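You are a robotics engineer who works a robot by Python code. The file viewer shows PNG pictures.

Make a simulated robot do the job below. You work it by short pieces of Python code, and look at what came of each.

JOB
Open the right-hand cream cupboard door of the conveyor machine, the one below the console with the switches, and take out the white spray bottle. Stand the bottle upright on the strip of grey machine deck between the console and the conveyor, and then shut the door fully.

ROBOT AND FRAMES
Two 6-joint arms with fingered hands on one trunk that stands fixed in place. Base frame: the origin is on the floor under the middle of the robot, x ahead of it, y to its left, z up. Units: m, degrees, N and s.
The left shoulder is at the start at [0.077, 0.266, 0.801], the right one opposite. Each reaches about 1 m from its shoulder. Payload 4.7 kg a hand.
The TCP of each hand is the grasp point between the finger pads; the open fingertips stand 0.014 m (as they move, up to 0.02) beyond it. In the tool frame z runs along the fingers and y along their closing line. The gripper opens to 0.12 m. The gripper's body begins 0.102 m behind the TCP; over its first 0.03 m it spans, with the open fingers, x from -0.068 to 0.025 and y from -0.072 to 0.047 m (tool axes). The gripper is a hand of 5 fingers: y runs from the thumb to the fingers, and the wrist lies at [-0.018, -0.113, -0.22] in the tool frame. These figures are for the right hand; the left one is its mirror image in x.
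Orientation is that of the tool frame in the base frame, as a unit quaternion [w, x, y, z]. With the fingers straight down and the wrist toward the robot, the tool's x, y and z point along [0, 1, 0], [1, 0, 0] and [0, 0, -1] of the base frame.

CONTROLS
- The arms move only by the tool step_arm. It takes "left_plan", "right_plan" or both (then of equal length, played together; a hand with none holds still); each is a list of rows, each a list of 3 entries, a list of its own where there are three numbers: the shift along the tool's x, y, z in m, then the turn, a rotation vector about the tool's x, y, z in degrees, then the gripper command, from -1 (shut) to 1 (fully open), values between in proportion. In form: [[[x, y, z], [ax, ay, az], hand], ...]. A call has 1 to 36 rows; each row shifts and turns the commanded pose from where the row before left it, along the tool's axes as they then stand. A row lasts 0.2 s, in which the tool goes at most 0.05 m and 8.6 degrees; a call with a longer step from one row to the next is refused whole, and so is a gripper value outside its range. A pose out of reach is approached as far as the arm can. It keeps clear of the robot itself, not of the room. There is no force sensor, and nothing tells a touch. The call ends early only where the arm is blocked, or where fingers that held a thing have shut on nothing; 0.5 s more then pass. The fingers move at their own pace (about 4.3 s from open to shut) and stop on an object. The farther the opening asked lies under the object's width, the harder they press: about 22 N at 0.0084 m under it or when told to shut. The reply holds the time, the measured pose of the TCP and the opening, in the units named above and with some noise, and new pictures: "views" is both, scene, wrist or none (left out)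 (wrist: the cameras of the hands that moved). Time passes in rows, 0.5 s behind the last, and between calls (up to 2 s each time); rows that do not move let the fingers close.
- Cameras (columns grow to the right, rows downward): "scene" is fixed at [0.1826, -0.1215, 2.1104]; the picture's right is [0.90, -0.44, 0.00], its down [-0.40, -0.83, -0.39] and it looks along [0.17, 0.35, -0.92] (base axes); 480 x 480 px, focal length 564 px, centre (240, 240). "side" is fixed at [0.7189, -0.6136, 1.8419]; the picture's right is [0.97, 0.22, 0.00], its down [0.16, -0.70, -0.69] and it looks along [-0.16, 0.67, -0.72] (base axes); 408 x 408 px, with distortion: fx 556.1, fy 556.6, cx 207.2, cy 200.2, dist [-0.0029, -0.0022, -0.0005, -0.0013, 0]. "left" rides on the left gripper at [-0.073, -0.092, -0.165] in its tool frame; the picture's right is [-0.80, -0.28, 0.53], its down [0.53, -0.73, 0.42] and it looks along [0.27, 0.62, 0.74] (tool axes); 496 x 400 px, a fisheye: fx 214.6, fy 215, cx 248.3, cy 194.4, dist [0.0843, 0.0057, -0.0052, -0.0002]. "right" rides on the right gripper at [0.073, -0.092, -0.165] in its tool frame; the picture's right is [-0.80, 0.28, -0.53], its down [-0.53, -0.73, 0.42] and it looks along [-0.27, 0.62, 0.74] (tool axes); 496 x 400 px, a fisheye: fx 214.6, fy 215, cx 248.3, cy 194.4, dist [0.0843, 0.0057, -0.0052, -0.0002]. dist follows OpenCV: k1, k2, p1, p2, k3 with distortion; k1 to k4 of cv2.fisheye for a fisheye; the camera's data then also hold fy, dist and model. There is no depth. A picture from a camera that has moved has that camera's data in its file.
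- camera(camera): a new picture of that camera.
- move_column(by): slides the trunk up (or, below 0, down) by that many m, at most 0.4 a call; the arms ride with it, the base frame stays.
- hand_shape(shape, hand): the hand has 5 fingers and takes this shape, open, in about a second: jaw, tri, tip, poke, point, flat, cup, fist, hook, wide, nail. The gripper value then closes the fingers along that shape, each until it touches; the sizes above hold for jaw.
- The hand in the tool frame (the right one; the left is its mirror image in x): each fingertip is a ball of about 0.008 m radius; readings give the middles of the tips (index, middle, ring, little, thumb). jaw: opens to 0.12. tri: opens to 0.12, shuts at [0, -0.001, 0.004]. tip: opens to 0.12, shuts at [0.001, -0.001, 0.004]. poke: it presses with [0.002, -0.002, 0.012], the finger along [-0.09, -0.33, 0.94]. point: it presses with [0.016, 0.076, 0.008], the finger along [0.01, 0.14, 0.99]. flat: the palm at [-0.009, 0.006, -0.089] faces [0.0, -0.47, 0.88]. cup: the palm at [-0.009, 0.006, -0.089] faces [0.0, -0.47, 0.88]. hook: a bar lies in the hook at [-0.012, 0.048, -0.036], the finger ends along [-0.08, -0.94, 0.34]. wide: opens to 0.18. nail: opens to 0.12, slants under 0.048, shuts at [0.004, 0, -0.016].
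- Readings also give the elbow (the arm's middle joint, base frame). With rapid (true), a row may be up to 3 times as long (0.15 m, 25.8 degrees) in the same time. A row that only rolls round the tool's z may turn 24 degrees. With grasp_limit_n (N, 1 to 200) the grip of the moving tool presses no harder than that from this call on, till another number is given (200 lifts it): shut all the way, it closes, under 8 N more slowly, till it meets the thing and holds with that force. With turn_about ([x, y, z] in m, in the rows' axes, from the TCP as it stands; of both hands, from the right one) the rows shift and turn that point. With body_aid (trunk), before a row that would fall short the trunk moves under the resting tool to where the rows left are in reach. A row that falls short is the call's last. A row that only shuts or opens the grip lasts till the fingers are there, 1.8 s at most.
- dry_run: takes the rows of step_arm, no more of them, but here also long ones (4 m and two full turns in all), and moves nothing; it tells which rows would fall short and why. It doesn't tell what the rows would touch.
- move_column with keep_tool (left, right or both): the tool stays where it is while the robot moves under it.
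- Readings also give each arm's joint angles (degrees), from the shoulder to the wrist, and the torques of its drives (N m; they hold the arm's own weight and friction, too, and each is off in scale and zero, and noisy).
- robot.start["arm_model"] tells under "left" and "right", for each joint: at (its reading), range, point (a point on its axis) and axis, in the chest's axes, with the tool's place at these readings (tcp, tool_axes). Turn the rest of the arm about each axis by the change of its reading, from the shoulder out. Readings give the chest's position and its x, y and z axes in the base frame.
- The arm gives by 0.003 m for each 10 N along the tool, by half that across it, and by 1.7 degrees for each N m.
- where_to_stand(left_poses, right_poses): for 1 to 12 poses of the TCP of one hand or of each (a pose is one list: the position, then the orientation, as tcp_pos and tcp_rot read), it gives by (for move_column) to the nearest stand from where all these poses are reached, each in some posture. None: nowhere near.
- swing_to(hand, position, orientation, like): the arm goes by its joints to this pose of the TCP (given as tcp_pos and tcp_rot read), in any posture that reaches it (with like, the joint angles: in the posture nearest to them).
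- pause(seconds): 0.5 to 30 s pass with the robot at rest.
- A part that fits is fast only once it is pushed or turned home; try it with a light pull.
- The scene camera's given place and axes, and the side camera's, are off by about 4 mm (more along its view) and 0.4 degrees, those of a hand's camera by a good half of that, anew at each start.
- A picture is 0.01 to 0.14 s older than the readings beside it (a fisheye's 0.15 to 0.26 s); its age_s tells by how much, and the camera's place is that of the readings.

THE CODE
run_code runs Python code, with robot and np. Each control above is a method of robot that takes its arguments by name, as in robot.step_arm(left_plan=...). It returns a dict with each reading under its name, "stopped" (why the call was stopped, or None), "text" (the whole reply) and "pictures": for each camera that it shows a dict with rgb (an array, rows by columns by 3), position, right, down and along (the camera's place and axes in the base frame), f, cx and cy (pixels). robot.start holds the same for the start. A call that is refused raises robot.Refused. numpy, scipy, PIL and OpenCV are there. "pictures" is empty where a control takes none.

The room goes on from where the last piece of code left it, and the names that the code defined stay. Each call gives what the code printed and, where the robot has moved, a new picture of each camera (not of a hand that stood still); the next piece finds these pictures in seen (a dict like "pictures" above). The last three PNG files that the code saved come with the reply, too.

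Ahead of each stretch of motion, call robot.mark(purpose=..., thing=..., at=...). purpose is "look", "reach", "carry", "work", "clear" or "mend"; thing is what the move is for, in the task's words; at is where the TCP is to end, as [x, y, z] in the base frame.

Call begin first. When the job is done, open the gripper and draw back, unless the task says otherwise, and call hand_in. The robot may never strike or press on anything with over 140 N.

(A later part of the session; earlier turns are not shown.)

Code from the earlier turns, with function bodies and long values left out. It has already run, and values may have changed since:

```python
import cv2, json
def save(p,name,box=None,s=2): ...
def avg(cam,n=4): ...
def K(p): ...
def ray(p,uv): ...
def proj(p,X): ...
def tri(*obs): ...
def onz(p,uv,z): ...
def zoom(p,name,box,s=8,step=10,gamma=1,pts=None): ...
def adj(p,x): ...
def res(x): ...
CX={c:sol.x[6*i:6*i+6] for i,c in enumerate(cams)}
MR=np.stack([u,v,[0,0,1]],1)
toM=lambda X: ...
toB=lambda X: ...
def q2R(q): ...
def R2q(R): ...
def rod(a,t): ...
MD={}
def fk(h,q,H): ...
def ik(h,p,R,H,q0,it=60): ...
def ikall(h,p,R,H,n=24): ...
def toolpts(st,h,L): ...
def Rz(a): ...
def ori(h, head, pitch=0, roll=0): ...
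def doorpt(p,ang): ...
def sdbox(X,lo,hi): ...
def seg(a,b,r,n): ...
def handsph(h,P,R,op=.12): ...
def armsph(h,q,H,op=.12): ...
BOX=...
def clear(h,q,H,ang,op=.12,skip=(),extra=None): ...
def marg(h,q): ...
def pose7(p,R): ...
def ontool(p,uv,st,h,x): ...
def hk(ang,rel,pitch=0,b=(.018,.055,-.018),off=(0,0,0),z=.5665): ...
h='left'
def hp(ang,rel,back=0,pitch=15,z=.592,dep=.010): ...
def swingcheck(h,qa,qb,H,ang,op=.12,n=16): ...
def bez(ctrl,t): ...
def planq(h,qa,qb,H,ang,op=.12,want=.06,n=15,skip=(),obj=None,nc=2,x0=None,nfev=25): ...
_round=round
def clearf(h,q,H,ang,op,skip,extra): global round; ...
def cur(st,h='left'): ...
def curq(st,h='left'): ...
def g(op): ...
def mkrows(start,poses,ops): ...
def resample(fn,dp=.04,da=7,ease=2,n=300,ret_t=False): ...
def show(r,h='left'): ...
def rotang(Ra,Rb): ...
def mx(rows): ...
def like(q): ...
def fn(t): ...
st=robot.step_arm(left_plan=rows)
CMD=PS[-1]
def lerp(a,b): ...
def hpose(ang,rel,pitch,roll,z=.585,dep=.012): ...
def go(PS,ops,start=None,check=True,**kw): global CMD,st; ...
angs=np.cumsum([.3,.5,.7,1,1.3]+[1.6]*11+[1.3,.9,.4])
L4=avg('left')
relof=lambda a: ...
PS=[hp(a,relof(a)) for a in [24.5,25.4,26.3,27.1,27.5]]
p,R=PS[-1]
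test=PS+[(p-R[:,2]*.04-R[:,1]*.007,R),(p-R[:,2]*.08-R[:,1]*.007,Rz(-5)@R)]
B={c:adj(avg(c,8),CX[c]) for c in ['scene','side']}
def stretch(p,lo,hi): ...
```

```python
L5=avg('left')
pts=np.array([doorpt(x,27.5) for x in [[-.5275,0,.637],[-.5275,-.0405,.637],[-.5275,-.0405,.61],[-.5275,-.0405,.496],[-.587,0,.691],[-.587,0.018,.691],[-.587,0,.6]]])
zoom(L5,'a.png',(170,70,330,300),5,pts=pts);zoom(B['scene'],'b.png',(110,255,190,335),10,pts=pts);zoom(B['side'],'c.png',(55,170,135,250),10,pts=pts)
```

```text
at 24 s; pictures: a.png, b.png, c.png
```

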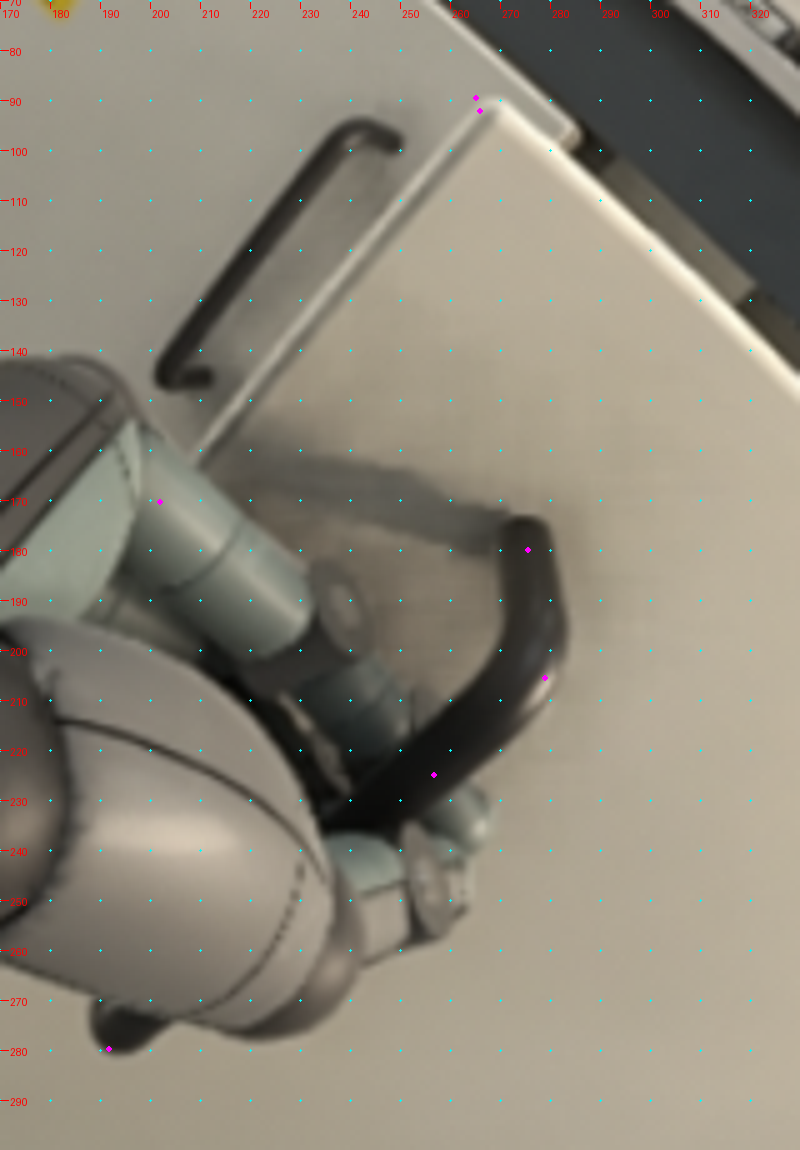

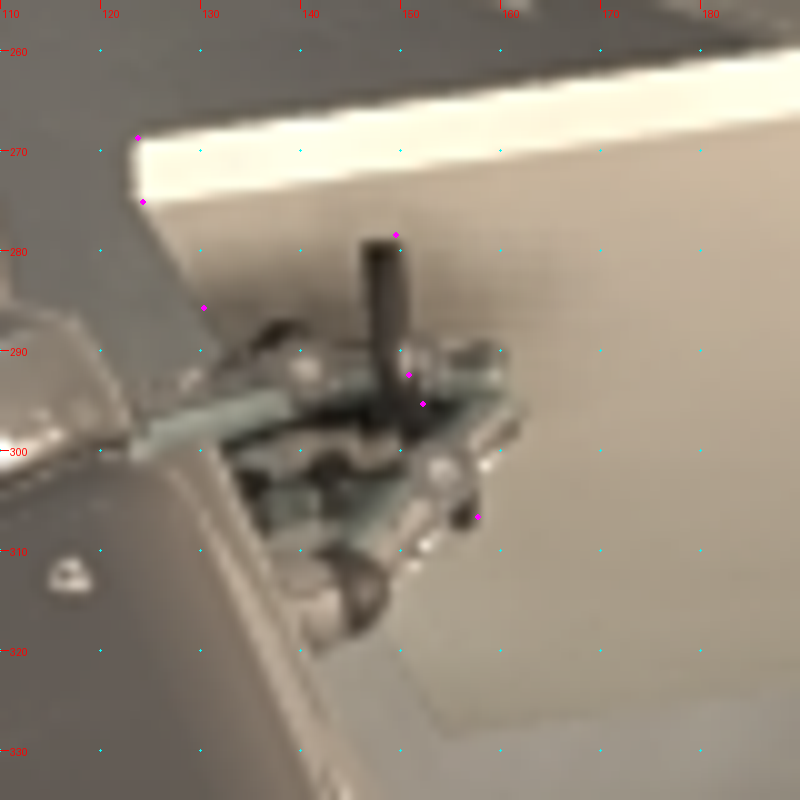

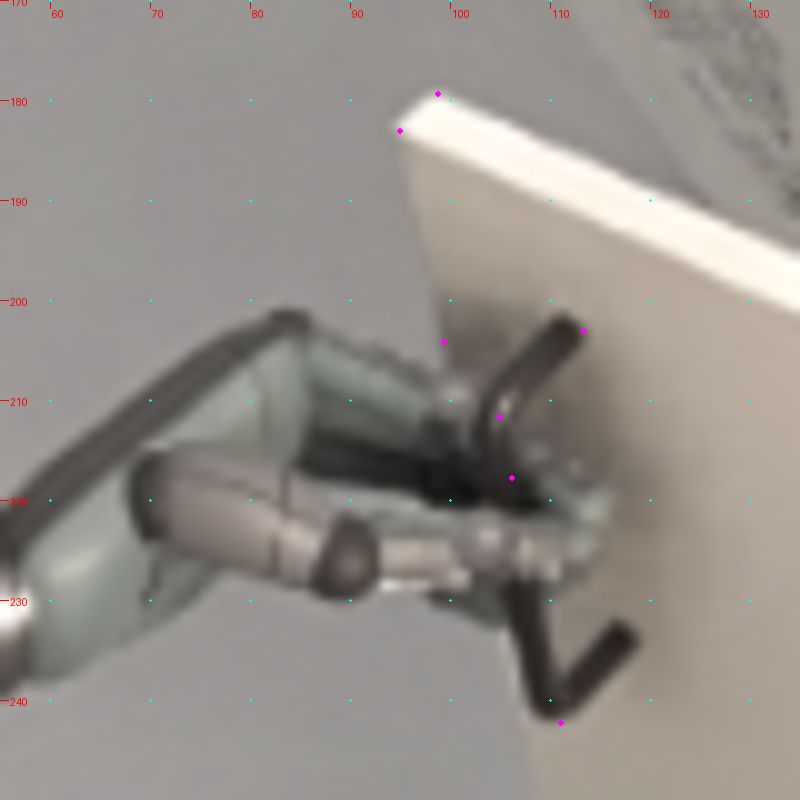

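```python
from scipy.interpolate import PchipInterpolator, CubicSpline
def W(u_,v_,z,head,pitch,roll=0): return toB([u_,v_,z]),ori('left',head,pitch,roll)
def path(wp):
    wp=np.array(wp,float);d=np.r_[0,np.cumsum(np.linalg.norm(np.diff(wp[:,:3],axis=0),axis=1)+.002*np.linalg.norm(np.diff(wp[:,3:],axis=0),axis=1))]
    f=PchipInterpolator(d/d[-1],wp);return lambda t:W(*f(t))
def sim(PS,ops,H,ang,q=None,skip=(),obj=None,every=1,k=2):
    q=curq(st) if q is None else q
    if np.isscalar(ops): ops=[ops]*len(PS)
    for i,((p,R),op) in enumerate(zip(PS,ops)):
        q,e=ik('left',p,R,H,q)
        if i%every==0 or i==len(PS)-1: print(i,toM(p).round(3),round(op,3),q.round(1),round(e,3),clear('left',q,H,ang,op,skip,obj(p,R) if obj else None)[:k])
    return q
m=toM(CMD[0]);print(m);d=np.array([np.cos(np.radians(51.5)),np.sin(np.radians(51.5)),0])
wp=[[*m,6.5,15],[*(m-.04*d),4,15],[-.51,-.33,.58,-3,14],[-.565,-.32,.56,-11,12],[-.59,-.26,.545,-18,11],[-.60,-.17,.54,-22,10]]
PS=resample(path(wp),.025,5,ease=(2,1));ops=np.interp(np.arange(len(PS)),[0,7,len(PS)-1],[.022,.022,.05])
q=sim(PS,ops,1.2,27.5)
print(robot.dry_run(left_plan=mkrows(CMD,PS,ops))['text'])
```

```text
[-0.4415 -0.2698  0.592 ]
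0 [-0.446 -0.276  0.592] 0.022 [-49.   -5.2  90.1  43.3  40.3  53.4] 0.0 [(-0.014, ('ha', 'handle')), (-0.007, ('el', 'col'))]
1 [-0.455 -0.289  0.592] 0.022 [-50.3  -4.9  89.4  40.4  41.   56.8] 0.0 [(-0.007, ('el', 'col')), (-0.003, ('ha', 'handle'))]
2 [-0.471 -0.305  0.592] 0.022 [-52.1  -3.6  87.9  36.2  42.4  62.1] 0.0 [(-0.001, ('el', 'col')), (0.018, ('ha', 'door'))]
3 [-0.488 -0.321  0.588] 0.022 [-53.1  -1.7  84.7  31.5  45.1  68.3] 0.0 [(0.011, ('el', 'col')), (0.028, ('ha', 'door'))]
4 [-0.508 -0.33   0.581] 0.022 [-52.9   1.2  80.2  27.4  48.6  74.6] 0.0 [(0.032, ('el', 'col')), (0.034, ('ha', 'door'))]
5 [-0.53  -0.329  0.573] 0.022 [-51.8   4.7  75.3  25.   52.2  79.8] 0.0 [(0.036, ('ha', 'door')), (0.059, ('el', 'col'))]
6 [-0.552 -0.325  0.566] 0.022 [-50.1   8.   69.6  22.9  56.2  84.7] 0.0 [(0.045, ('ha', 'door')), (0.086, ('el', 'col'))]
7 [-0.57  -0.315  0.557] 0.022 [-47.6  11.3  63.1  20.5  60.4  89.6] 0.0 [(0.054, ('ha', 'door')), (0.104, ('ha', 'handle'))]
8 [-0.581 -0.295  0.551] 0.026 [-45.   14.2  58.8  19.2  62.3  92.7] 0.0 [(0.053, ('ha', 'door')), (0.105, ('ha', 'handle'))]
9 [-0.587 -0.273  0.547] 0.03 [-42.5  16.6  55.5  18.3  63.3  95.2] 0.0 [(0.049, ('ha', 'door')), (0.101, ('ha', 'handle'))]
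10 [-0.592 -0.251  0.544] 0.034 [-40.2  18.7  52.6  17.6  64.1  97.4] 0.0 [(0.044, ('ha', 'door')), (0.098, ('ha', 'handle'))]
11 [-0.595 -0.228  0.542] 0.038 [-37.9  20.6  49.7  17.   64.8  99.6] 0.0 [(0.043, ('ha', 'door')), (0.099, ('ha', 'handle'))]
12 [-0.598 -0.205  0.541] 0.042 [-35.5  22.4  46.8  16.4  65.4 101.6] 0.0 [(0.049, ('ha', 'door')), (0.102, ('ha', 'handle'))]
13 [-0.6   -0.182  0.54 ] 0.046 [-33.2  23.9  44.2  16.1  65.8 103.3] 0.0 [(0.061, ('ha', 'door')), (0.087, ('ha', 'lhandle'))]
14 [-0.6  -0.17  0.54] 0.05 [-32.1  24.6  43.1  16.   65.8 104.1] 0.0 [(0.067, ('ha', 'door')), (0.074, ('ha', 'lhandle'))]
every row is in reach
left fingertips at the last pose, as now bent (base frame): [[0.146, 0.583, 0.545], [0.142, 0.584, 0.525], [0.139, 0.594, 0.507], [0.12, 0.595, 0.492], [0.14, 0.576, 0.537]]
at 24 s; pictures: scene, side
```

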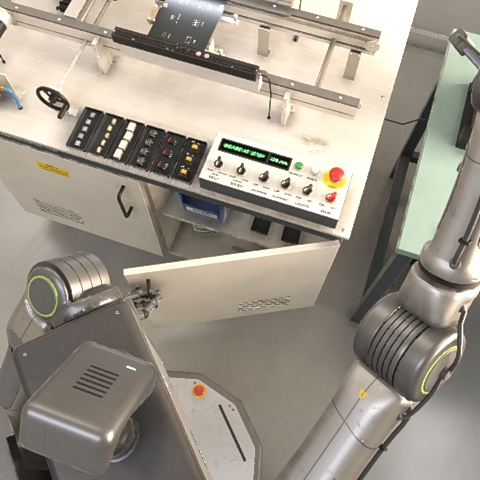

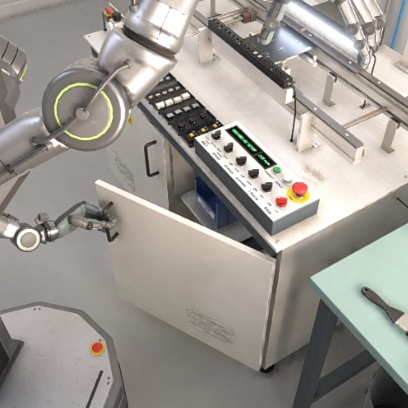

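```python
robot.mark(purpose='clear',thing='handle of the right-hand cupboard door',at=[float(x) for x in PS[-1][0]])
go([CMD]+PS,[.024]+list(np.maximum(ops,.024)))
L6=avg('left',6);zoom(L6,'a.png',(130,60,496,400),3.5,step=20,gamma=.7)
```

```text
(16, np.float64(0.023252901382291285), np.float64(3.627271278123693))
stopped None t 29.1
_tcp_pos [0.1391, 0.5817, 0.5376]
_tcp_rot [0.627, 0.145, 0.755, -0.124]
_opening 0.0482
_fingertips [[-0.0081, 0.0328, 0.0048], [0.0126, 0.0337, 0.0044], [0.0329, 0.0333, -0.0006], [0.0509, 0.0358, -0.0155], [-0.0001, -0.0347, 0.0046]]
_joint angles [-32.5, 24.6, 0.0, 43.9, 16.1, 65.0, 103.7]
_joint torques [-10.66, 13.79, -0.43, 4.43, 0.55, 1.77, -0.16]
chest [0.0024, 0.0036, 1.1988]
err [ 0.001   0.0001 -0.0024] 0.6079649839127489
at 29 s; pictures: scene, left, side, a.png
```

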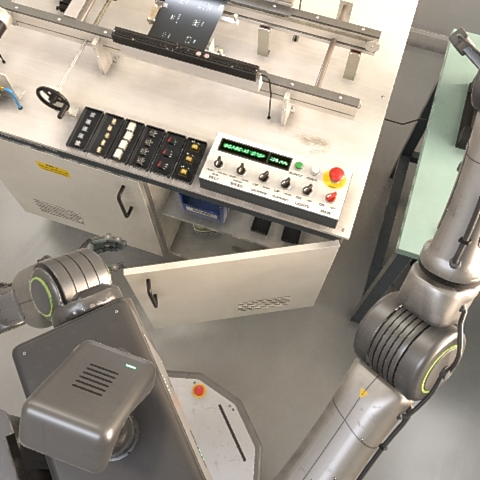

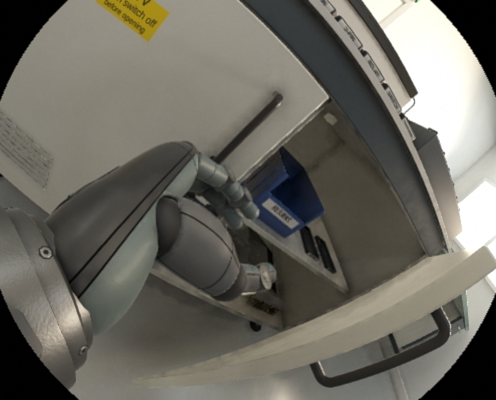

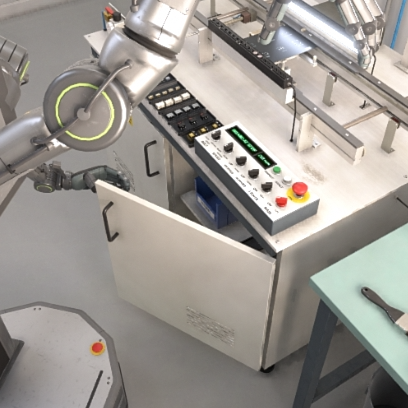

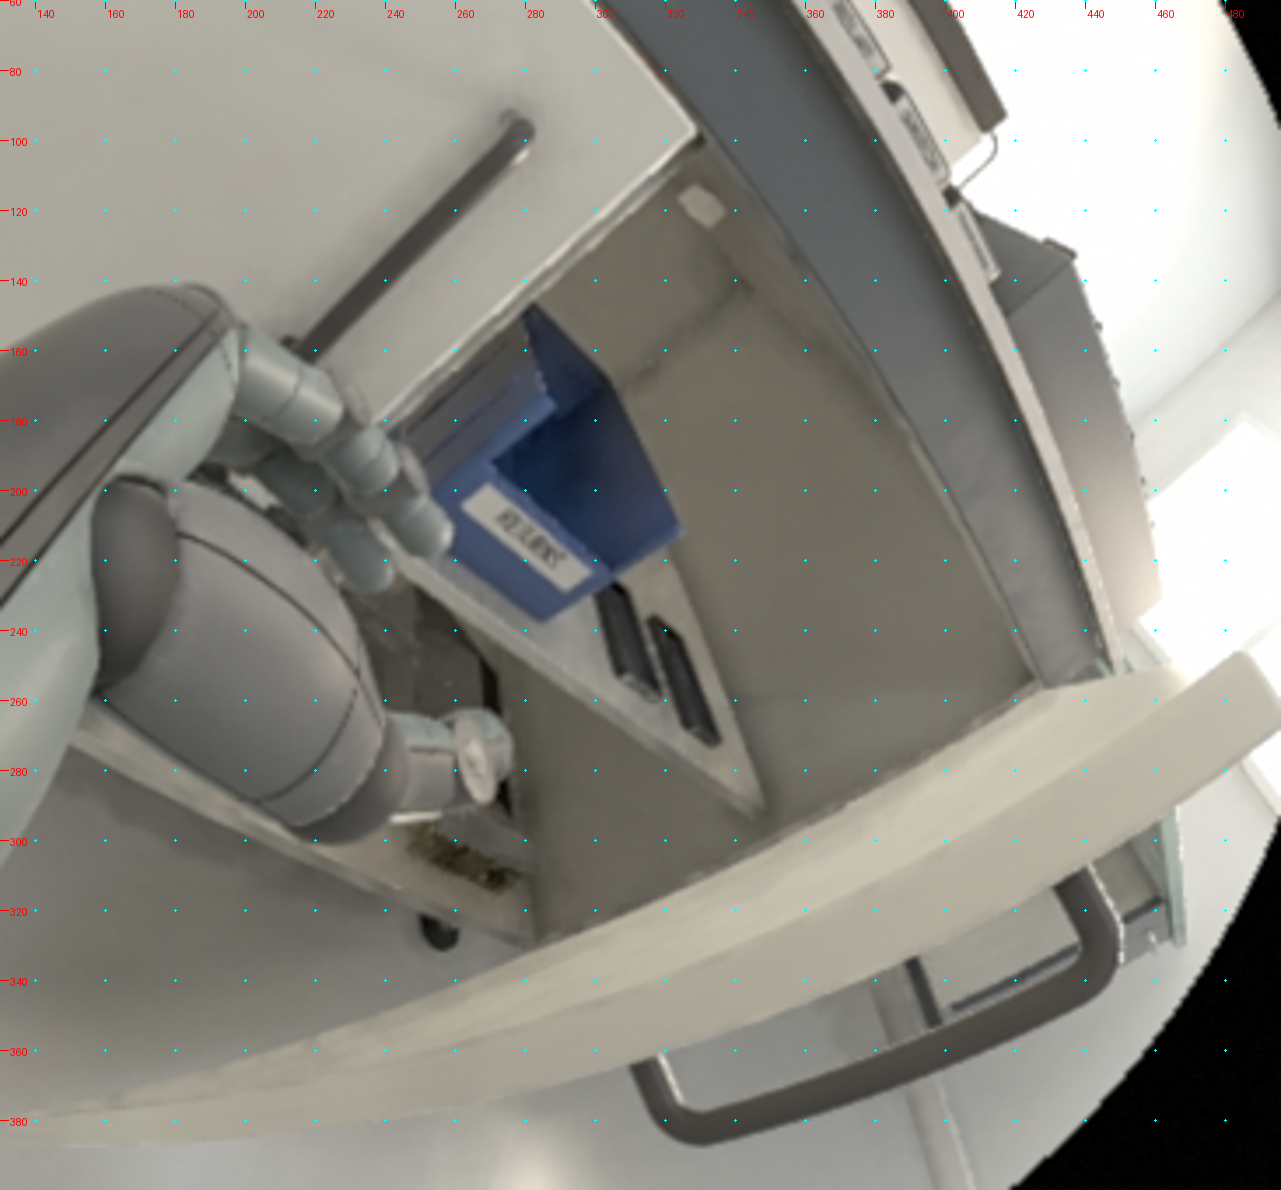

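```python
cl=[clear(h,curq(st),H,27.5,.05)[0] for H in [1.2,1.1,1.0,.93]];print(cl);assert min(cl)[0]>.03
robot.mark(purpose='reach',thing='white spray bottle',at=[float(x) for x in toB([-.47,.17,.25])])
st=robot.move_column(by=-0.27);show(st);CMD=(CMD[0]+[0,0,-.27],CMD[1])
L7=avg('left',8);st7=st
def rect(p,target,f=700,size=(1000,1000)):
    a=np.array(target)-p['position'];a/=np.linalg.norm(a);r=np.cross(a,[0,0,1.]);r/=np.linalg.norm(r);d=np.cross(a,r)
    U,V=np.meshgrid(np.arange(size[0])+.5,np.arange(size[1])+.5)
    X=p['position']+a+((U.ravel()-size[0]/2)/f)[:,None]*r+((V.ravel()-size[1]/2)/f)[:,None]*d
    uv=(proj(p,X)-.5).astype(np.float32).reshape(size[1],size[0],2)
    return dict(rgb=cv2.remap(np.asarray(p['rgb'],np.float32),uv[...,0],uv[...,1],cv2.INTER_CUBIC),position=p['position'],right=r,down=d,along=a,f=f,cx=size[0]/2,cy=size[1]/2)
V7=rect(L7,toB([-.42,.17,.25]),1100);zoom(V7,'a.png',(0,0,1000,1000),1,step=50,gamma=.6)
```

```text
[(0.066, ('ha', 'door')), (0.066, ('ha', 'door')), (0.066, ('ha', 'door')), (0.066, ('ha', 'door'))]
stopped None t 33.2
_tcp_pos [0.1386, 0.5817, 0.2695]
_tcp_rot [0.628, 0.144, 0.755, -0.122]
_opening 0.0483
_fingertips [[-0.0081, 0.0328, 0.0048], [0.0126, 0.0337, 0.0044], [0.0329, 0.0333, -0.0006], [0.0509, 0.0358, -0.0155], [-0.0001, -0.0347, 0.0046]]
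_joint angles [-32.6, 24.7, 0.0, 44.2, 16.2, 64.7, 103.6]
_joint torques [-10.65, 12.75, -0.6, 4.27, 0.48, 1.79, -0.09]
chest [0.0023, 0.0015, 0.9299]
at 33 s; pictures: scene, right, left, side, a.png
```

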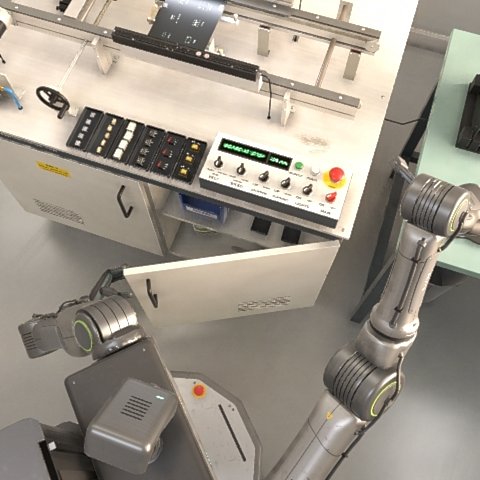

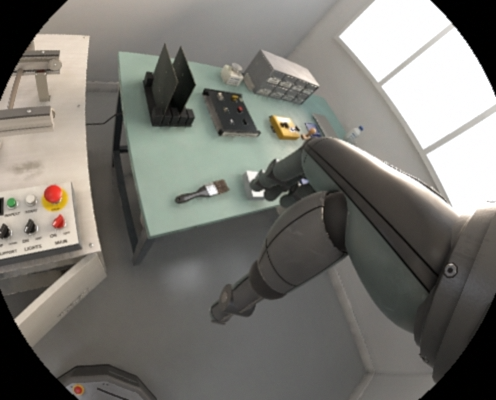

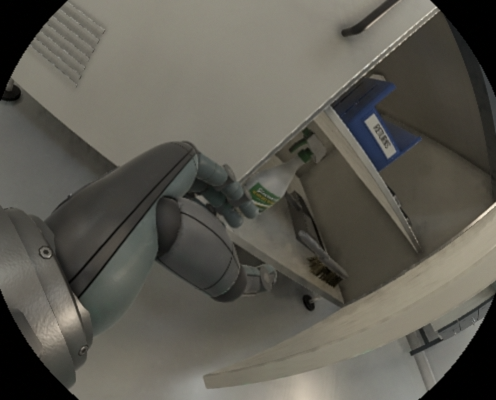

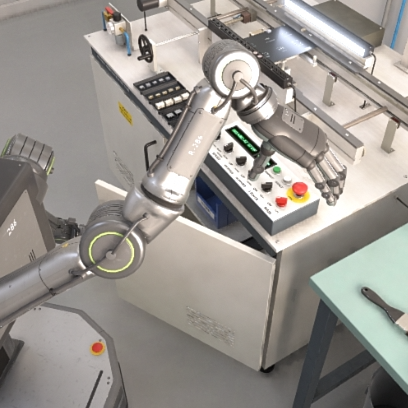

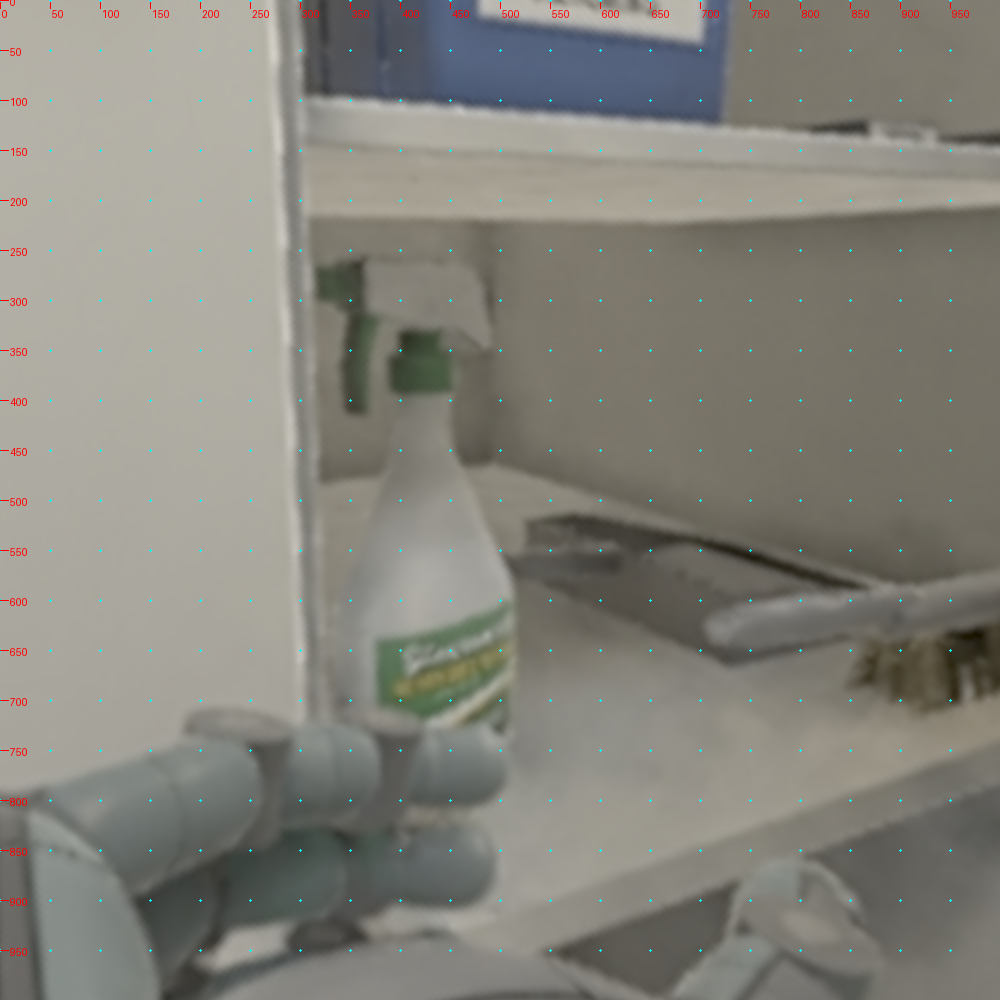

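```python
def onv(p,uv,vv):
    o,d=ray(p,uv);o=toM(o);d=d@MR;return o+d*(vv-o[1])/d[1]
print('cam',toM(V7['position']))
for vv in [.10,.12,.14,.16]:
    print(vv,[ (n,onv(V7,uv,vv).round(3).tolist()) for n,uv in [('top',(420,259)),('collarT',(421,355)),('collarB',(421,393)),('neck',(424,450)),('shoulder',(428,600)),('nozzle',(315,282)),('trig',(355,413)),('tail',(492,347))]])
for uv in [(600,893),(900,790),(990,757)]: print('floor edge',onv(V7,uv,.021))
for uv in [(320,100),(320,137),(900,168)]: print('shelf edge',onv(V7,uv,.04))
print('ldoor',onv(V7,(292,400),0),onv(V7,(314,400),.021))
for uv in [(727,664),(510,580),(490,465)]: print(toM(onz(V7,uv,.117)))
for z in [.13,.15,.17]: print('brush end',toM(onz(V7,(708,628),z)))
for z in [.117,.14,.16,.18,.2]: print(z,[toM(onz(B['scene'],uv,z)).round(3).tolist() for uv in [(193,225),(194.5,230),(203,234.3),(211,234),(217.5,232)]])
B={c:adj(avg(c,10),CX[c]) for c in ['scene']}
zoom(stretch(B['scene'],30,170),'a.png',(180,210,230,250),20,step=5)
```

```text
cam [-0.7016 -0.3116  0.3709]
0.1 [('top', [-0.499, 0.1, 0.372]), ('collarT', [-0.499, 0.1, 0.333]), ('collarB', [-0.499, 0.1, 0.317]), ('neck', [-0.498, 0.1, 0.293]), ('shoulder', [-0.497, 0.1, 0.227]), ('nozzle', [-0.544, 0.1, 0.363]), ('trig', [-0.529, 0.1, 0.311]), ('tail', [-0.465, 0.1, 0.335])]
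0.12 [('top', [-0.489, 0.12, 0.372]), ('collarT', [-0.489, 0.12, 0.331]), ('collarB', [-0.489, 0.12, 0.315]), ('neck', [-0.488, 0.12, 0.289]), ('shoulder', [-0.487, 0.12, 0.22]), ('nozzle', [-0.536, 0.12, 0.363]), ('trig', [-0.52, 0.12, 0.308]), ('tail', [-0.453, 0.12, 0.333])]
0.14 [('top', [-0.479, 0.14, 0.372]), ('collarT', [-0.479, 0.14, 0.329]), ('collarB', [-0.479, 0.14, 0.312]), ('neck', [-0.478, 0.14, 0.286]), ('shoulder', [-0.477, 0.14, 0.213]), ('nozzle', [-0.529, 0.14, 0.362]), ('trig', [-0.512, 0.14, 0.305]), ('tail', [-0.442, 0.14, 0.332])]
0.16 [('top', [-0.469, 0.16, 0.372]), ('collarT', [-0.469, 0.16, 0.328]), ('collarB', [-0.47, 0.16, 0.31]), ('neck', [-0.468, 0.16, 0.282]), ('shoulder', [-0.467, 0.16, 0.206]), ('nozzle', [-0.521, 0.16, 0.362]), ('trig', [-0.504, 0.16, 0.302]), ('tail', [-0.43, 0.16, 0.33])]
floor edge [-0.4593  0.021   0.1162]
floor edge [-0.2782  0.021   0.1158]
floor edge [-0.2093  0.021   0.1168]
shelf edge [-0.5631  0.04    0.4217]
shelf edge [-0.5636  0.04    0.4103]
shelf edge [-0.289   0.04    0.4118]
ldoor [-0.5908  0.      0.3308] [-0.576   0.021   0.3277]
[-0.236   0.1943  0.117 ]
[-0.2588  0.4296  0.117 ]
[-0.0148  0.8884  0.117 ]
brush end [-0.2249  0.2264  0.13  ]
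brush end [-0.2645  0.1817  0.15  ]
brush end [-0.3041  0.1371  0.17  ]
0.117 [[-0.53, 0.154, 0.117], [-0.517, 0.136, 0.117], [-0.48, 0.129, 0.117], [-0.451, 0.141, 0.117], [-0.431, 0.157, 0.117]]
0.14 [[-0.525, 0.144, 0.14], [-0.512, 0.127, 0.14], [-0.475, 0.121, 0.14], [-0.447, 0.132, 0.14], [-0.426, 0.147, 0.14]]
0.16 [[-0.52, 0.137, 0.16], [-0.508, 0.119, 0.16], [-0.471, 0.113, 0.16], [-0.443, 0.124, 0.16], [-0.423, 0.14, 0.16]]
0.18 [[-0.516, 0.129, 0.18], [-0.503, 0.111, 0.18], [-0.467, 0.105, 0.18], [-0.439, 0.116, 0.18], [-0.419, 0.132, 0.18]]
0.2 [[-0.511, 0.121, 0.2], [-0.499, 0.104, 0.2], [-0.463, 0.098, 0.2], [-0.436, 0.108, 0.2], [-0.416, 0.124, 0.2]]
at 33 s; pictures: a.png
```

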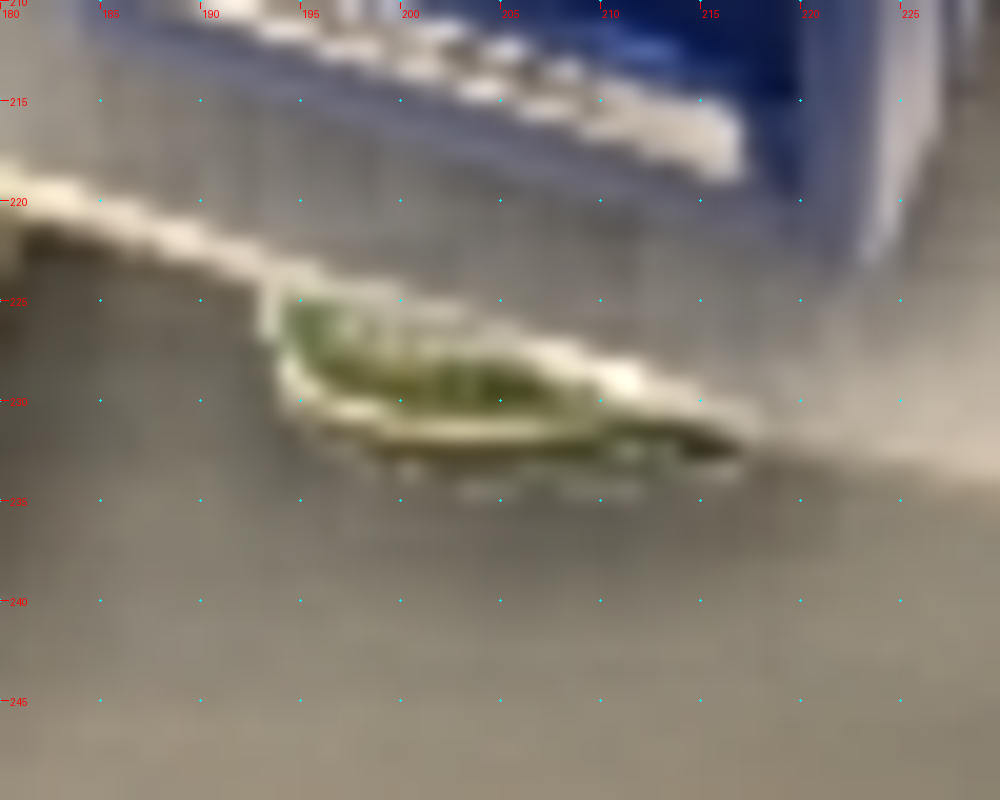

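```python
BOX['leftbody']=([-1.19,0,.09],[-.578,.9,.767]);BOX['floor']=([-1.19,.02,0],[0,.9,.117]);BOX['shelf']=([-.58,.04,.41],[0,.9,.423]);BOX['brush']=([-.31,.08,.11],[0,.45,.18])
BX=np.array([-.470,.157])
for H in [.93,.85,.78,.7]:
  for pitch in [8,15]:
    for head in [15,22,30]:
        a=np.radians(head+45);dv=np.array([np.cos(a),np.sin(a)]);o=[]
        for back in [-.008,.1,.2]:
            q,e=ik(h,*W(*(BX-back*dv),.277,head,pitch),H,[-15,20,60,80,45,45])
            o.append((q.round().tolist(),round(e,3),clear(h,q,H,27.5,.06)[:2]))
        print(H,pitch,head,*o,sep='\n     ')
```

```text
'door')), (-0.025, ('wr', 'door'))])
     ([-21.0, 12.0, 68.0, 86.0, 59.0, 41.0], np.float64(0.0), [(-0.019, ('ha', 'door')), (-0.016, ('wr', 'door'))])
0.93
     15
     15
     ([-3.0, 25.0, 49.0, 87.0, 38.0, 41.0], np.float64(0.0), [(-0.031, ('el', 'door')), (-0.021, ('fo', 'door'))])
     ([-17.0, 24.0, 63.0, 87.0, 41.0, 41.0], np.float64(0.0), [(-0.036, ('ha', 'leftbody')), (-0.003, ('fo', 'door'))])
     ([-27.0, 22.0, 69.0, 81.0, 43.0, 47.0], np.float64(0.0), [(-0.017, ('ha', 'leftbody')), (-0.009, ('wr', 'door'))])
0.93
     15
     22
     ([-2.0, 24.0, 50.0, 96.0, 44.0, 34.0], np.float64(0.0), [(-0.041, ('el', 'door')), (-0.031, ('fo', 'door'))])
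     ([-15.0, 21.0, 65.0, 95.0, 47.0, 32.0], np.float64(0.0), [(-0.034, ('fo', 'door')), (-0.022, ('ha', 'leftbody'))])
     ([-26.0, 17.0, 73.0, 89.0, 48.0, 36.0], np.float64(0.0), [(-0.049, ('wr', 'door')), (-0.03, ('fo', 'door'))])
0.93
     15
     30
     ([1.0, 22.0, 49.0, 102.0, 51.0, 29.0], np.float64(0.0), [(-0.048, ('el', 'door')), (-0.038, ('fo', 'door'))])
     ([-13.0, 18.0, 66.0, 101.0, 55.0, 25.0], np.float64(0.0), [(-0.046, ('fo', 'door')), (-0.025, ('wr', 'door'))])
     ([-23.0, 13.0, 75.0, 95.0, 56.0, 27.0], np.float64(0.0), [(-0.02, ('wr', 'door')), (-0.011, ('fo', 'door'))])
0.85
     8
     15
     ([-9.0, 28.0, 66.0, 96.0, 42.0, 33.0], np.float64(0.0), [(-0.004, ('el', 'door')), (0.001, ('fo', 'door'))])
     ([-22.0, 26.0, 77.0, 93.0, 44.0, 36.0], np.float64(0.0), [(-0.034, ('ha', 'leftbody')), (0.002, ('fo', 'door'))])
     ([-33.0, 24.0, 83.0, 86.0, 46.0, 43.0], np.float64(0.0), [(-0.016, ('ha', 'leftbody')), (-0.005, ('wr', 'door'))])
0.85
     8
     22
     ([-8.0, 26.0, 67.0, 102.0, 48.0, 27.0], np.float64(0.0), [(-0.027, ('el', 'door')), (-0.017, ('fo', 'door'))])
     ([-21.0, 23.0, 80.0, 99.0, 51.0, 28.0], np.float64(0.0), [(-0.027, ('fo', 'door')), (-0.02, ('ha', 'leftbody'))])
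     ([-31.0, 19.0, 86.0, 92.0, 51.0, 33.0], np.float64(0.0), [(-0.046, ('wr', 'door')), (-0.028, ('fo', 'door'))])
0.85
     8
     30
     ([-5.0, 24.0, 66.0, 107.0, 56.0, 23.0], np.float64(0.0), [(-0.046, ('el', 'door')), (-0.036, ('fo', 'door'))])
     ([-18.0, 19.0, 80.0, 103.0, 59.0, 21.0], np.float64(0.0), [(-0.047, ('fo', 'door')), (-0.026, ('wr', 'door'))])
     ([-28.0, 14.0, 88.0, 96.0, 59.0, 24.0], np.float64(0.0), [(-0.019, ('ha', 'door')), (-0.017, ('wr', 'door'))])
0.85
     15
     15
     ([-11.0, 30.0, 73.0, 111.0, 40.0, 16.0], np.float64(0.0), [(0.006, ('el', 'door')), (0.008, ('fo', 'door'))])
     ([-24.0, 28.0, 83.0, 107.0, 42.0, 20.0], np.float64(0.0), [(-0.036, ('ha', 'leftbody')), (0.005, ('fo', 'door'))])
     ([-35.0, 25.0, 89.0, 98.0, 43.0, 29.0], np.float64(0.0), [(-0.017, ('ha', 'leftbody')), (-0.005, ('wr', 'door'))])
0.85
     15
     22
     ([-9.0, 28.0, 73.0, 115.0, 48.0, 12.0], np.float64(0.0), [(-0.017, ('el', 'door')), (-0.007, ('fo', 'door'))])
     ([-22.0, 24.0, 86.0, 111.0, 50.0, 14.0], np.float64(0.0), [(-0.024, ('fo', 'door')), (-0.022, ('ha', 'leftbody'))])
     ([-33.0, 20.0, 92.0, 103.0, 50.0, 19.0], np.float64(0.0), [(-0.046, ('wr', 'door')), (-0.03, ('fo', 'door'))])
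0.85
     15
     30
     ([-6.0, 26.0, 73.0, 118.0, 56.0, 9.0], np.float64(0.0), [(-0.041, ('el', 'door')), (-0.031, ('fo', 'door'))])
     ([-19.0, 21.0, 86.0, 113.0, 59.0, 9.0], np.float64(0.0), [(-0.044, ('fo', 'door')), (-0.025, ('wr', 'door'))])
     ([-30.0, 15.0, 94.0, 106.0, 58.0, 12.0], np.float64(0.0), [(-0.021, ('wr', 'door')), (-0.011, ('fo', 'door'))])
0.78
     8
     15
     ([-14.0, 32.0, 83.0, 113.0, 45.0, 17.0], np.float64(0.0), [(0.017, ('ha', 'leftbody')), (0.02, ('fo', 'door'))])
     ([-27.0, 31.0, 93.0, 108.0, 47.0, 22.0], np.float64(0.0), [(-0.034, ('ha', 'leftbody')), (0.01, ('fo', 'door'))])
     ([-38.0, 28.0, 98.0, 99.0, 47.0, 30.0], np.float64(0.0), [(-0.016, ('ha', 'leftbody')), (-0.002, ('wr', 'door'))])
0.78
     8
     22
     ([-12.0, 30.0, 83.0, 116.0, 52.0, 12.0], np.float64(0.0), [(0.0, ('el', 'door')), (0.001, ('fo', 'door'))])
     ([-25.0, 27.0, 95.0, 111.0, 54.0, 15.0], np.float64(0.0), [(-0.023, ('fo', 'door')), (-0.02, ('ha', 'leftbody'))])
     ([-36.0, 23.0, 101.0, 103.0, 53.0, 21.0], np.float64(0.0), [(-0.043, ('wr', 'door')), (-0.028, ('fo', 'door'))])
0.78
     8
     30
     ([-9.0, 28.0, 83.0, 117.0, 60.0, 9.0], np.float64(0.0), [(-0.028, ('el', 'door')), (-0.018, ('fo', 'door'))])
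     ([-22.0, 23.0, 96.0, 112.0, 62.0, 9.0], np.float64(0.0), [(-0.044, ('fo', 'door')), (-0.026, ('wr', 'door'))])
     ([-32.0, 16.0, 103.0, 104.0, 61.0, 12.0], np.float64(0.0), [(-0.019, ('ha', 'door')), (-0.017, ('wr', 'door'))])
0.78
     15
     15
     ([-15.0, 34.0, 88.0, 126.0, 46.0, 2.0], np.float64(0.0), [(0.016, ('ha', 'leftbody')), (0.028, ('fo', 'door'))])
     ([-29.0, 33.0, 98.0, 120.0, 47.0, 8.0], np.float64(0.0), [(-0.036, ('ha', 'leftbody')), (0.013, ('fo', 'door'))])
     ([-40.0, 30.0, 103.0, 111.0, 47.0, 17.0], np.float64(0.0), [(-0.017, ('ha', 'leftbody')), (-0.002, ('wr', 'door'))])
0.78
     15
     22
     ([-13.0, 32.0, 88.0, 127.0, 54.0, -0.0], np.float64(0.0), [(0.008, ('el', 'door')), (0.009, ('fo', 'door'))])
     ([-26.0, 29.0, 100.0, 122.0, 55.0, 2.0], np.float64(0.0), [(-0.022, ('ha', 'leftbody')), (-0.019, ('fo', 'door'))])
     ([-37.0, 24.0, 106.0, 114.0, 54.0, 8.0], np.float64(0.0), [(-0.043, ('wr', 'door')), (-0.03, ('fo', 'door'))])
0.78
     15
     30
     ([-10.0, 30.0, 88.0, 128.0, 62.0, -2.0], np.float64(0.0), [(-0.019, ('el', 'door')), (-0.009, ('fo', 'door'))])
     ([-22.0, 24.0, 101.0, 122.0, 64.0, -2.0], np.float64(0.0), [(-0.047, ('fo', 'door')), (-0.026, ('wr', 'door'))])
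     ([-33.0, 18.0, 108.0, 114.0, 62.0, 1.0], np.float64(0.0), [(-0.021, ('wr', 'door')), (-0.011, ('fo', 'door'))])
0.7
     8
     15
     ([-18.0, 39.0, 98.0, 128.0, 51.0, 5.0], np.float64(0.0), [(0.017, ('ha', 'leftbody')), (0.042, ('fo', 'door'))])
     ([-32.0, 38.0, 107.0, 122.0, 53.0, 11.0], np.float64(0.0), [(-0.034, ('ha', 'leftbody')), (0.018, ('fo', 'door'))])
     ([-44.0, 35.0, 112.0, 113.0, 53.0, 20.0], np.float64(0.0), [(-0.016, ('ha', 'leftbody')), (0.001, ('wr', 'door'))])
0.7
     8
     22
     ([-15.0, 36.0, 98.0, 128.0, 59.0, 1.0], np.float64(0.0), [(0.023, ('ha', 'leftbody')), (0.024, ('fo', 'door'))])
     ([-29.0, 33.0, 109.0, 123.0, 61.0, 4.0], np.float64(0.0), [(-0.02, ('ha', 'leftbody')), (-0.015, ('fo', 'door'))])
     ([-41.0, 28.0, 116.0, 115.0, 59.0, 10.0], np.float64(0.0), [(-0.04, ('wr', 'door')), (-0.028, ('fo', 'door'))])
0.7
     8
     30
     ([-12.0, 33.0, 98.0, 128.0, 67.0, -2.0], np.float64(0.0), [(-0.001, ('el', 'door')), (0.009, ('fo', 'door'))])
     ([-24.0, 28.0, 110.0, 122.0, 69.0, -2.0], np.float64(0.0), [(-0.041, ('fo', 'door')), (-0.027, ('wr', 'door'))])
     ([-36.0, 20.0, 118.0, 114.0, 66.0, 0.0], np.float64(0.0), [(-0.019, ('ha', 'door')), (-0.017, ('wr', 'door'))])
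0.7
     15
     15
     ([-19.0, 42.0, 102.0, 139.0, 54.0, -7.0], np.float64(0.0), [(0.016, ('ha', 'leftbody')), (0.032, ('ha', 'shelf'))])
     ([-33.0, 41.0, 112.0, 133.0, 56.0, 1.0], np.float64(0.0), [(-0.036, ('ha', 'leftbody')), (0.02, ('wr', 'door'))])
     ([-45.0, 38.0, 117.0, 123.0, 55.0, 9.0], np.float64(0.0), [(-0.017, ('ha', 'leftbody')), (0.001, ('wr', 'door'))])
0.7
     15
     22
     ([-16.0, 39.0, 102.0, 139.0, 62.0, -9.0], np.float64(0.0), [(0.021, ('ha', 'leftbody')), (0.029, ('ha', 'shelf'))])
     ([-29.0, 36.0, 114.0, 133.0, 64.0, -5.0], np.float64(0.0), [(-0.022, ('ha', 'leftbody')), (-0.009, ('fo', 'door'))])
     ([-41.0, 31.0, 121.0, 125.0, 62.0, -1.0], np.float64(0.0), [(-0.041, ('wr', 'door')), (-0.03, ('fo', 'door'))])
0.7
     15
     30
     ([-12.0, 36.0, 101.0, 137.0, 71.0, -11.0], np.float64(0.0), [(0.009, ('el', 'door')), (0.018, ('fo', 'door'))])
     ([-24.0, 30.0, 114.0, 131.0, 73.0, -11.0], np.float64(0.0), [(-0.039, ('fo', 'door')), (-0.026, ('wr', 'door'))])
     ([-36.0, 23.0, 123.0, 123.0, 69.0, -9.0], np.float64(0.0), [(-0.022, ('wr', 'door')), (-0.011, ('fo', 'door'))])
at 33 s; pictures: none, as the robot has not moved
```

```python
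TIPS34=None
def handL(op):
    w=op/2+.009;s=(w-.008)/.06;L=[]
    F=[([-.013,.042,-.097],[-.009,.02+.034*s,-.042],[-.007,w,.005]),([.009,.046,-.094],[.012,.041+.037*s,-.037-.009*s],[.013,w,.005])]
    F+=TIPS34 or [([.032,.039,-.094],[.033,.033+.034*s,-.042],[.033,w,0]),([.055,.027,-.098],[.053,.018+.027*s,-.053],[.051,w,-.017])]
    for k,m,t in F:
        k,m,t=map(np.array,(k,m,t));L+=seg(k,m,.012,4)[:-1]+seg(m,t,.0095,5)
    for x,yk in [(-.008,.026),(.02,.026),(.048,.014)]: L+=seg(np.array([x,yk,-.106]),np.array([.018+(x-.018)*.6,-.04,-.14]),.021,5)
    mp=np.array([0,-.03-.02*s,-.052]);L+=seg(np.array([-.005,-.033,-.108]),mp,.018,4)+seg(mp,np.array([0,-w-.001,.003]),.01,5)
    L+=[np.array([.018,-.068,-.16,.036]),np.array([-.078,-.098,-.173,.02])]
    return np.array(L)
_HC={}
def handsph(h,P,R,op=.12):
    k=_round(float(op),3)
    if k not in _HC: _HC[k]=handL(k)
    L=_HC[k].copy()
    if h=='right': L[:,0]*=-1
    L[:,:3]=L[:,:3]@R.T+P;return L
# bottle as spheres, about its base centre, machine axes
BS=np.array([[du,0,z,.03] for du in(-.021,0,.021) for z in(.03,.06,.085)]+[[du,0,.115,.024] for du in(-.013,.013)]+[[du,0,.14,.019] for du in(-.006,.006)]+[[0,0,.16,.016],[0,0,.178,.013],[0,0,.202,.015],[-.036,0,.191,.006],[-.036,0,.205,.007],[-.034,0,.22,.007]]+[[du,0,.24,.015] for du in(-.04,-.02,0,.02)]+[[.028,0,.223,.011]])
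def bottleAt(c,yaw=0):
    s=BS.copy();s[:,:3]=toB(BS[:,:3]@Rz(yaw).T+c);return s
B0=bottleAt([*BX,.117])
def sphd(a,b): return (np.linalg.norm(a[:,None,:3]-b[None,:,:3],axis=2)-a[:,None,3]-b[None,:,3])
ZG=.276;PG=10
for H in [.7,.65,.6,.55]:
  print(H,clear('right',MD['right']['at'],H,27.5)[0])
  for head in [5,12,20]:
    a=np.radians(head+45);dv=np.array([np.cos(a),np.sin(a)]);P,R=W(*(BX+.006*dv),ZG,head,PG)
    q,e=ik(h,P,R,H,[-18,40,100,128,50,5]);print('  ',head,q.round(),clear(h,q,H,27.5,.06)[:4],sphd(handsph(h,P,R,.06),B0).min().round(3))
q=curq(st)
for H in np.arange(.9,.58,-.05):
    q,e=ik(h,*CMD,H,q);print(round(H,2),q.round(),round(e,3),clear(h,q,H,27.5,.12)[:2])
```

```text
0.7 (0.138, ('ha', 'table'))
   5 [-22.  44.  97. 127.  41.   9.] [(0.002, ('ha', 'leftbody')), (0.047, ('ha', 'shelf')), (0.05, ('wr', 'leftbody')), (0.058, ('fo', 'leftbody'))] -0.004
   12 [-19.  41.  98. 130.  49.   3.] [(0.009, ('ha', 'leftbody')), (0.048, ('ha', 'shelf')), (0.052, ('fo', 'door')), (0.067, ('el', 'door'))] -0.004
   20 [-17.  38.  99. 131.  58.  -1.] [(0.017, ('ha', 'leftbody')), (0.032, ('fo', 'door')), (0.038, ('el', 'door')), (0.047, ('ha', 'shelf'))] -0.004
0.65 (0.094, ('ha', 'table'))
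   5 [-24.  50. 104. 136.  46.   5.] [(0.002, ('ha', 'leftbody')), (0.047, ('ha', 'shelf')), (0.051, ('wr', 'leftbody')), (0.058, ('fo', 'leftbody'))] -0.004
   12 [-21.  46. 106. 138.  54.  -1.] [(0.009, ('ha', 'leftbody')), (0.049, ('ha', 'shelf')), (0.066, ('fo', 'door')), (0.073, ('up', 'door'))] -0.004
   20 [-18.  43. 107. 138.  63.  -5.] [(0.017, ('ha', 'leftbody')), (0.047, ('fo', 'door')), (0.047, ('ha', 'shelf')), (0.056, ('el', 'door'))] -0.004
0.6 (0.058, ('ha', 'table'))
   5 [-26.  57. 111. 143.  52.   4.] [(0.002, ('ha', 'leftbody')), (0.047, ('ha', 'shelf')), (0.051, ('wr', 'leftbody')), (0.058, ('fo', 'leftbody'))] -0.004
   12 [-23.  53. 113. 145.  60.  -2.] [(0.009, ('ha', 'leftbody')), (0.048, ('ha', 'shelf')), (0.066, ('up', 'door')), (0.073, ('wr', 'leftbody'))] -0.004
   20 [-19.  49. 114. 145.  70.  -7.] [(0.017, ('ha', 'leftbody')), (0.047, ('ha', 'shelf')), (0.062, ('fo', 'door')), (0.064, ('up', 'door'))] -0.004
0.55 (0.048, ('ha', 'table'))
   5 [-29.  66. 117. 149.  58.   7.] [(0.002, ('ha', 'leftbody')), (0.047, ('ha', 'shelf')), (0.051, ('wr', 'leftbody')), (0.058, ('fo', 'leftbody'))] -0.004
   12 [-25.  62. 119. 151.  67.  -0.] [(0.009, ('ha', 'leftbody')), (0.049, ('ha', 'shelf')), (0.058, ('up', 'door')), (0.073, ('up', 'handle'))] -0.004
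   20 [-19.  57. 120. 151.  76.  -7.] [(0.017, ('ha', 'leftbody')), (0.047, ('ha', 'shelf')), (0.055, ('up', 'door')), (0.066, ('wr', 'door'))] -0.004
0.9 [-38.  26.  55.  18.  60. 102.] 0.0 [(0.035, ('ha', 'door')), (0.095, ('ha', 'leftbody'))]
0.85 [-45.  29.  70.  23.  52.  99.] 0.0 [(0.035, ('ha', 'door')), (0.095, ('ha', 'leftbody'))]
0.8 [-51.  32.  82.  29.  47.  95.] 0.0 [(0.035, ('ha', 'door')), (0.095, ('ha', 'leftbody'))]
0.75 [-57.  36.  92.  36.  44.  90.] 0.0 [(0.035, ('ha', 'door')), (0.095, ('ha', 'leftbody'))]
0.7 [-62.  40. 100.  45.  43.  84.] 0.0 [(0.035, ('ha', 'door')), (0.095, ('ha', 'leftbody'))]
0.65 [-66.  46. 108.  55.  44.  77.] 0.02 [(0.032, ('ha', 'door')), (0.083, ('ha', 'leftbody'))]
0.6 [-66.  54. 116.  65.  49.  71.] 0.084 [(0.039, ('ha', 'door')), (0.052, ('ha', 'leftbody'))]
at 33 s; pictures: none, as the robot has not moved
```

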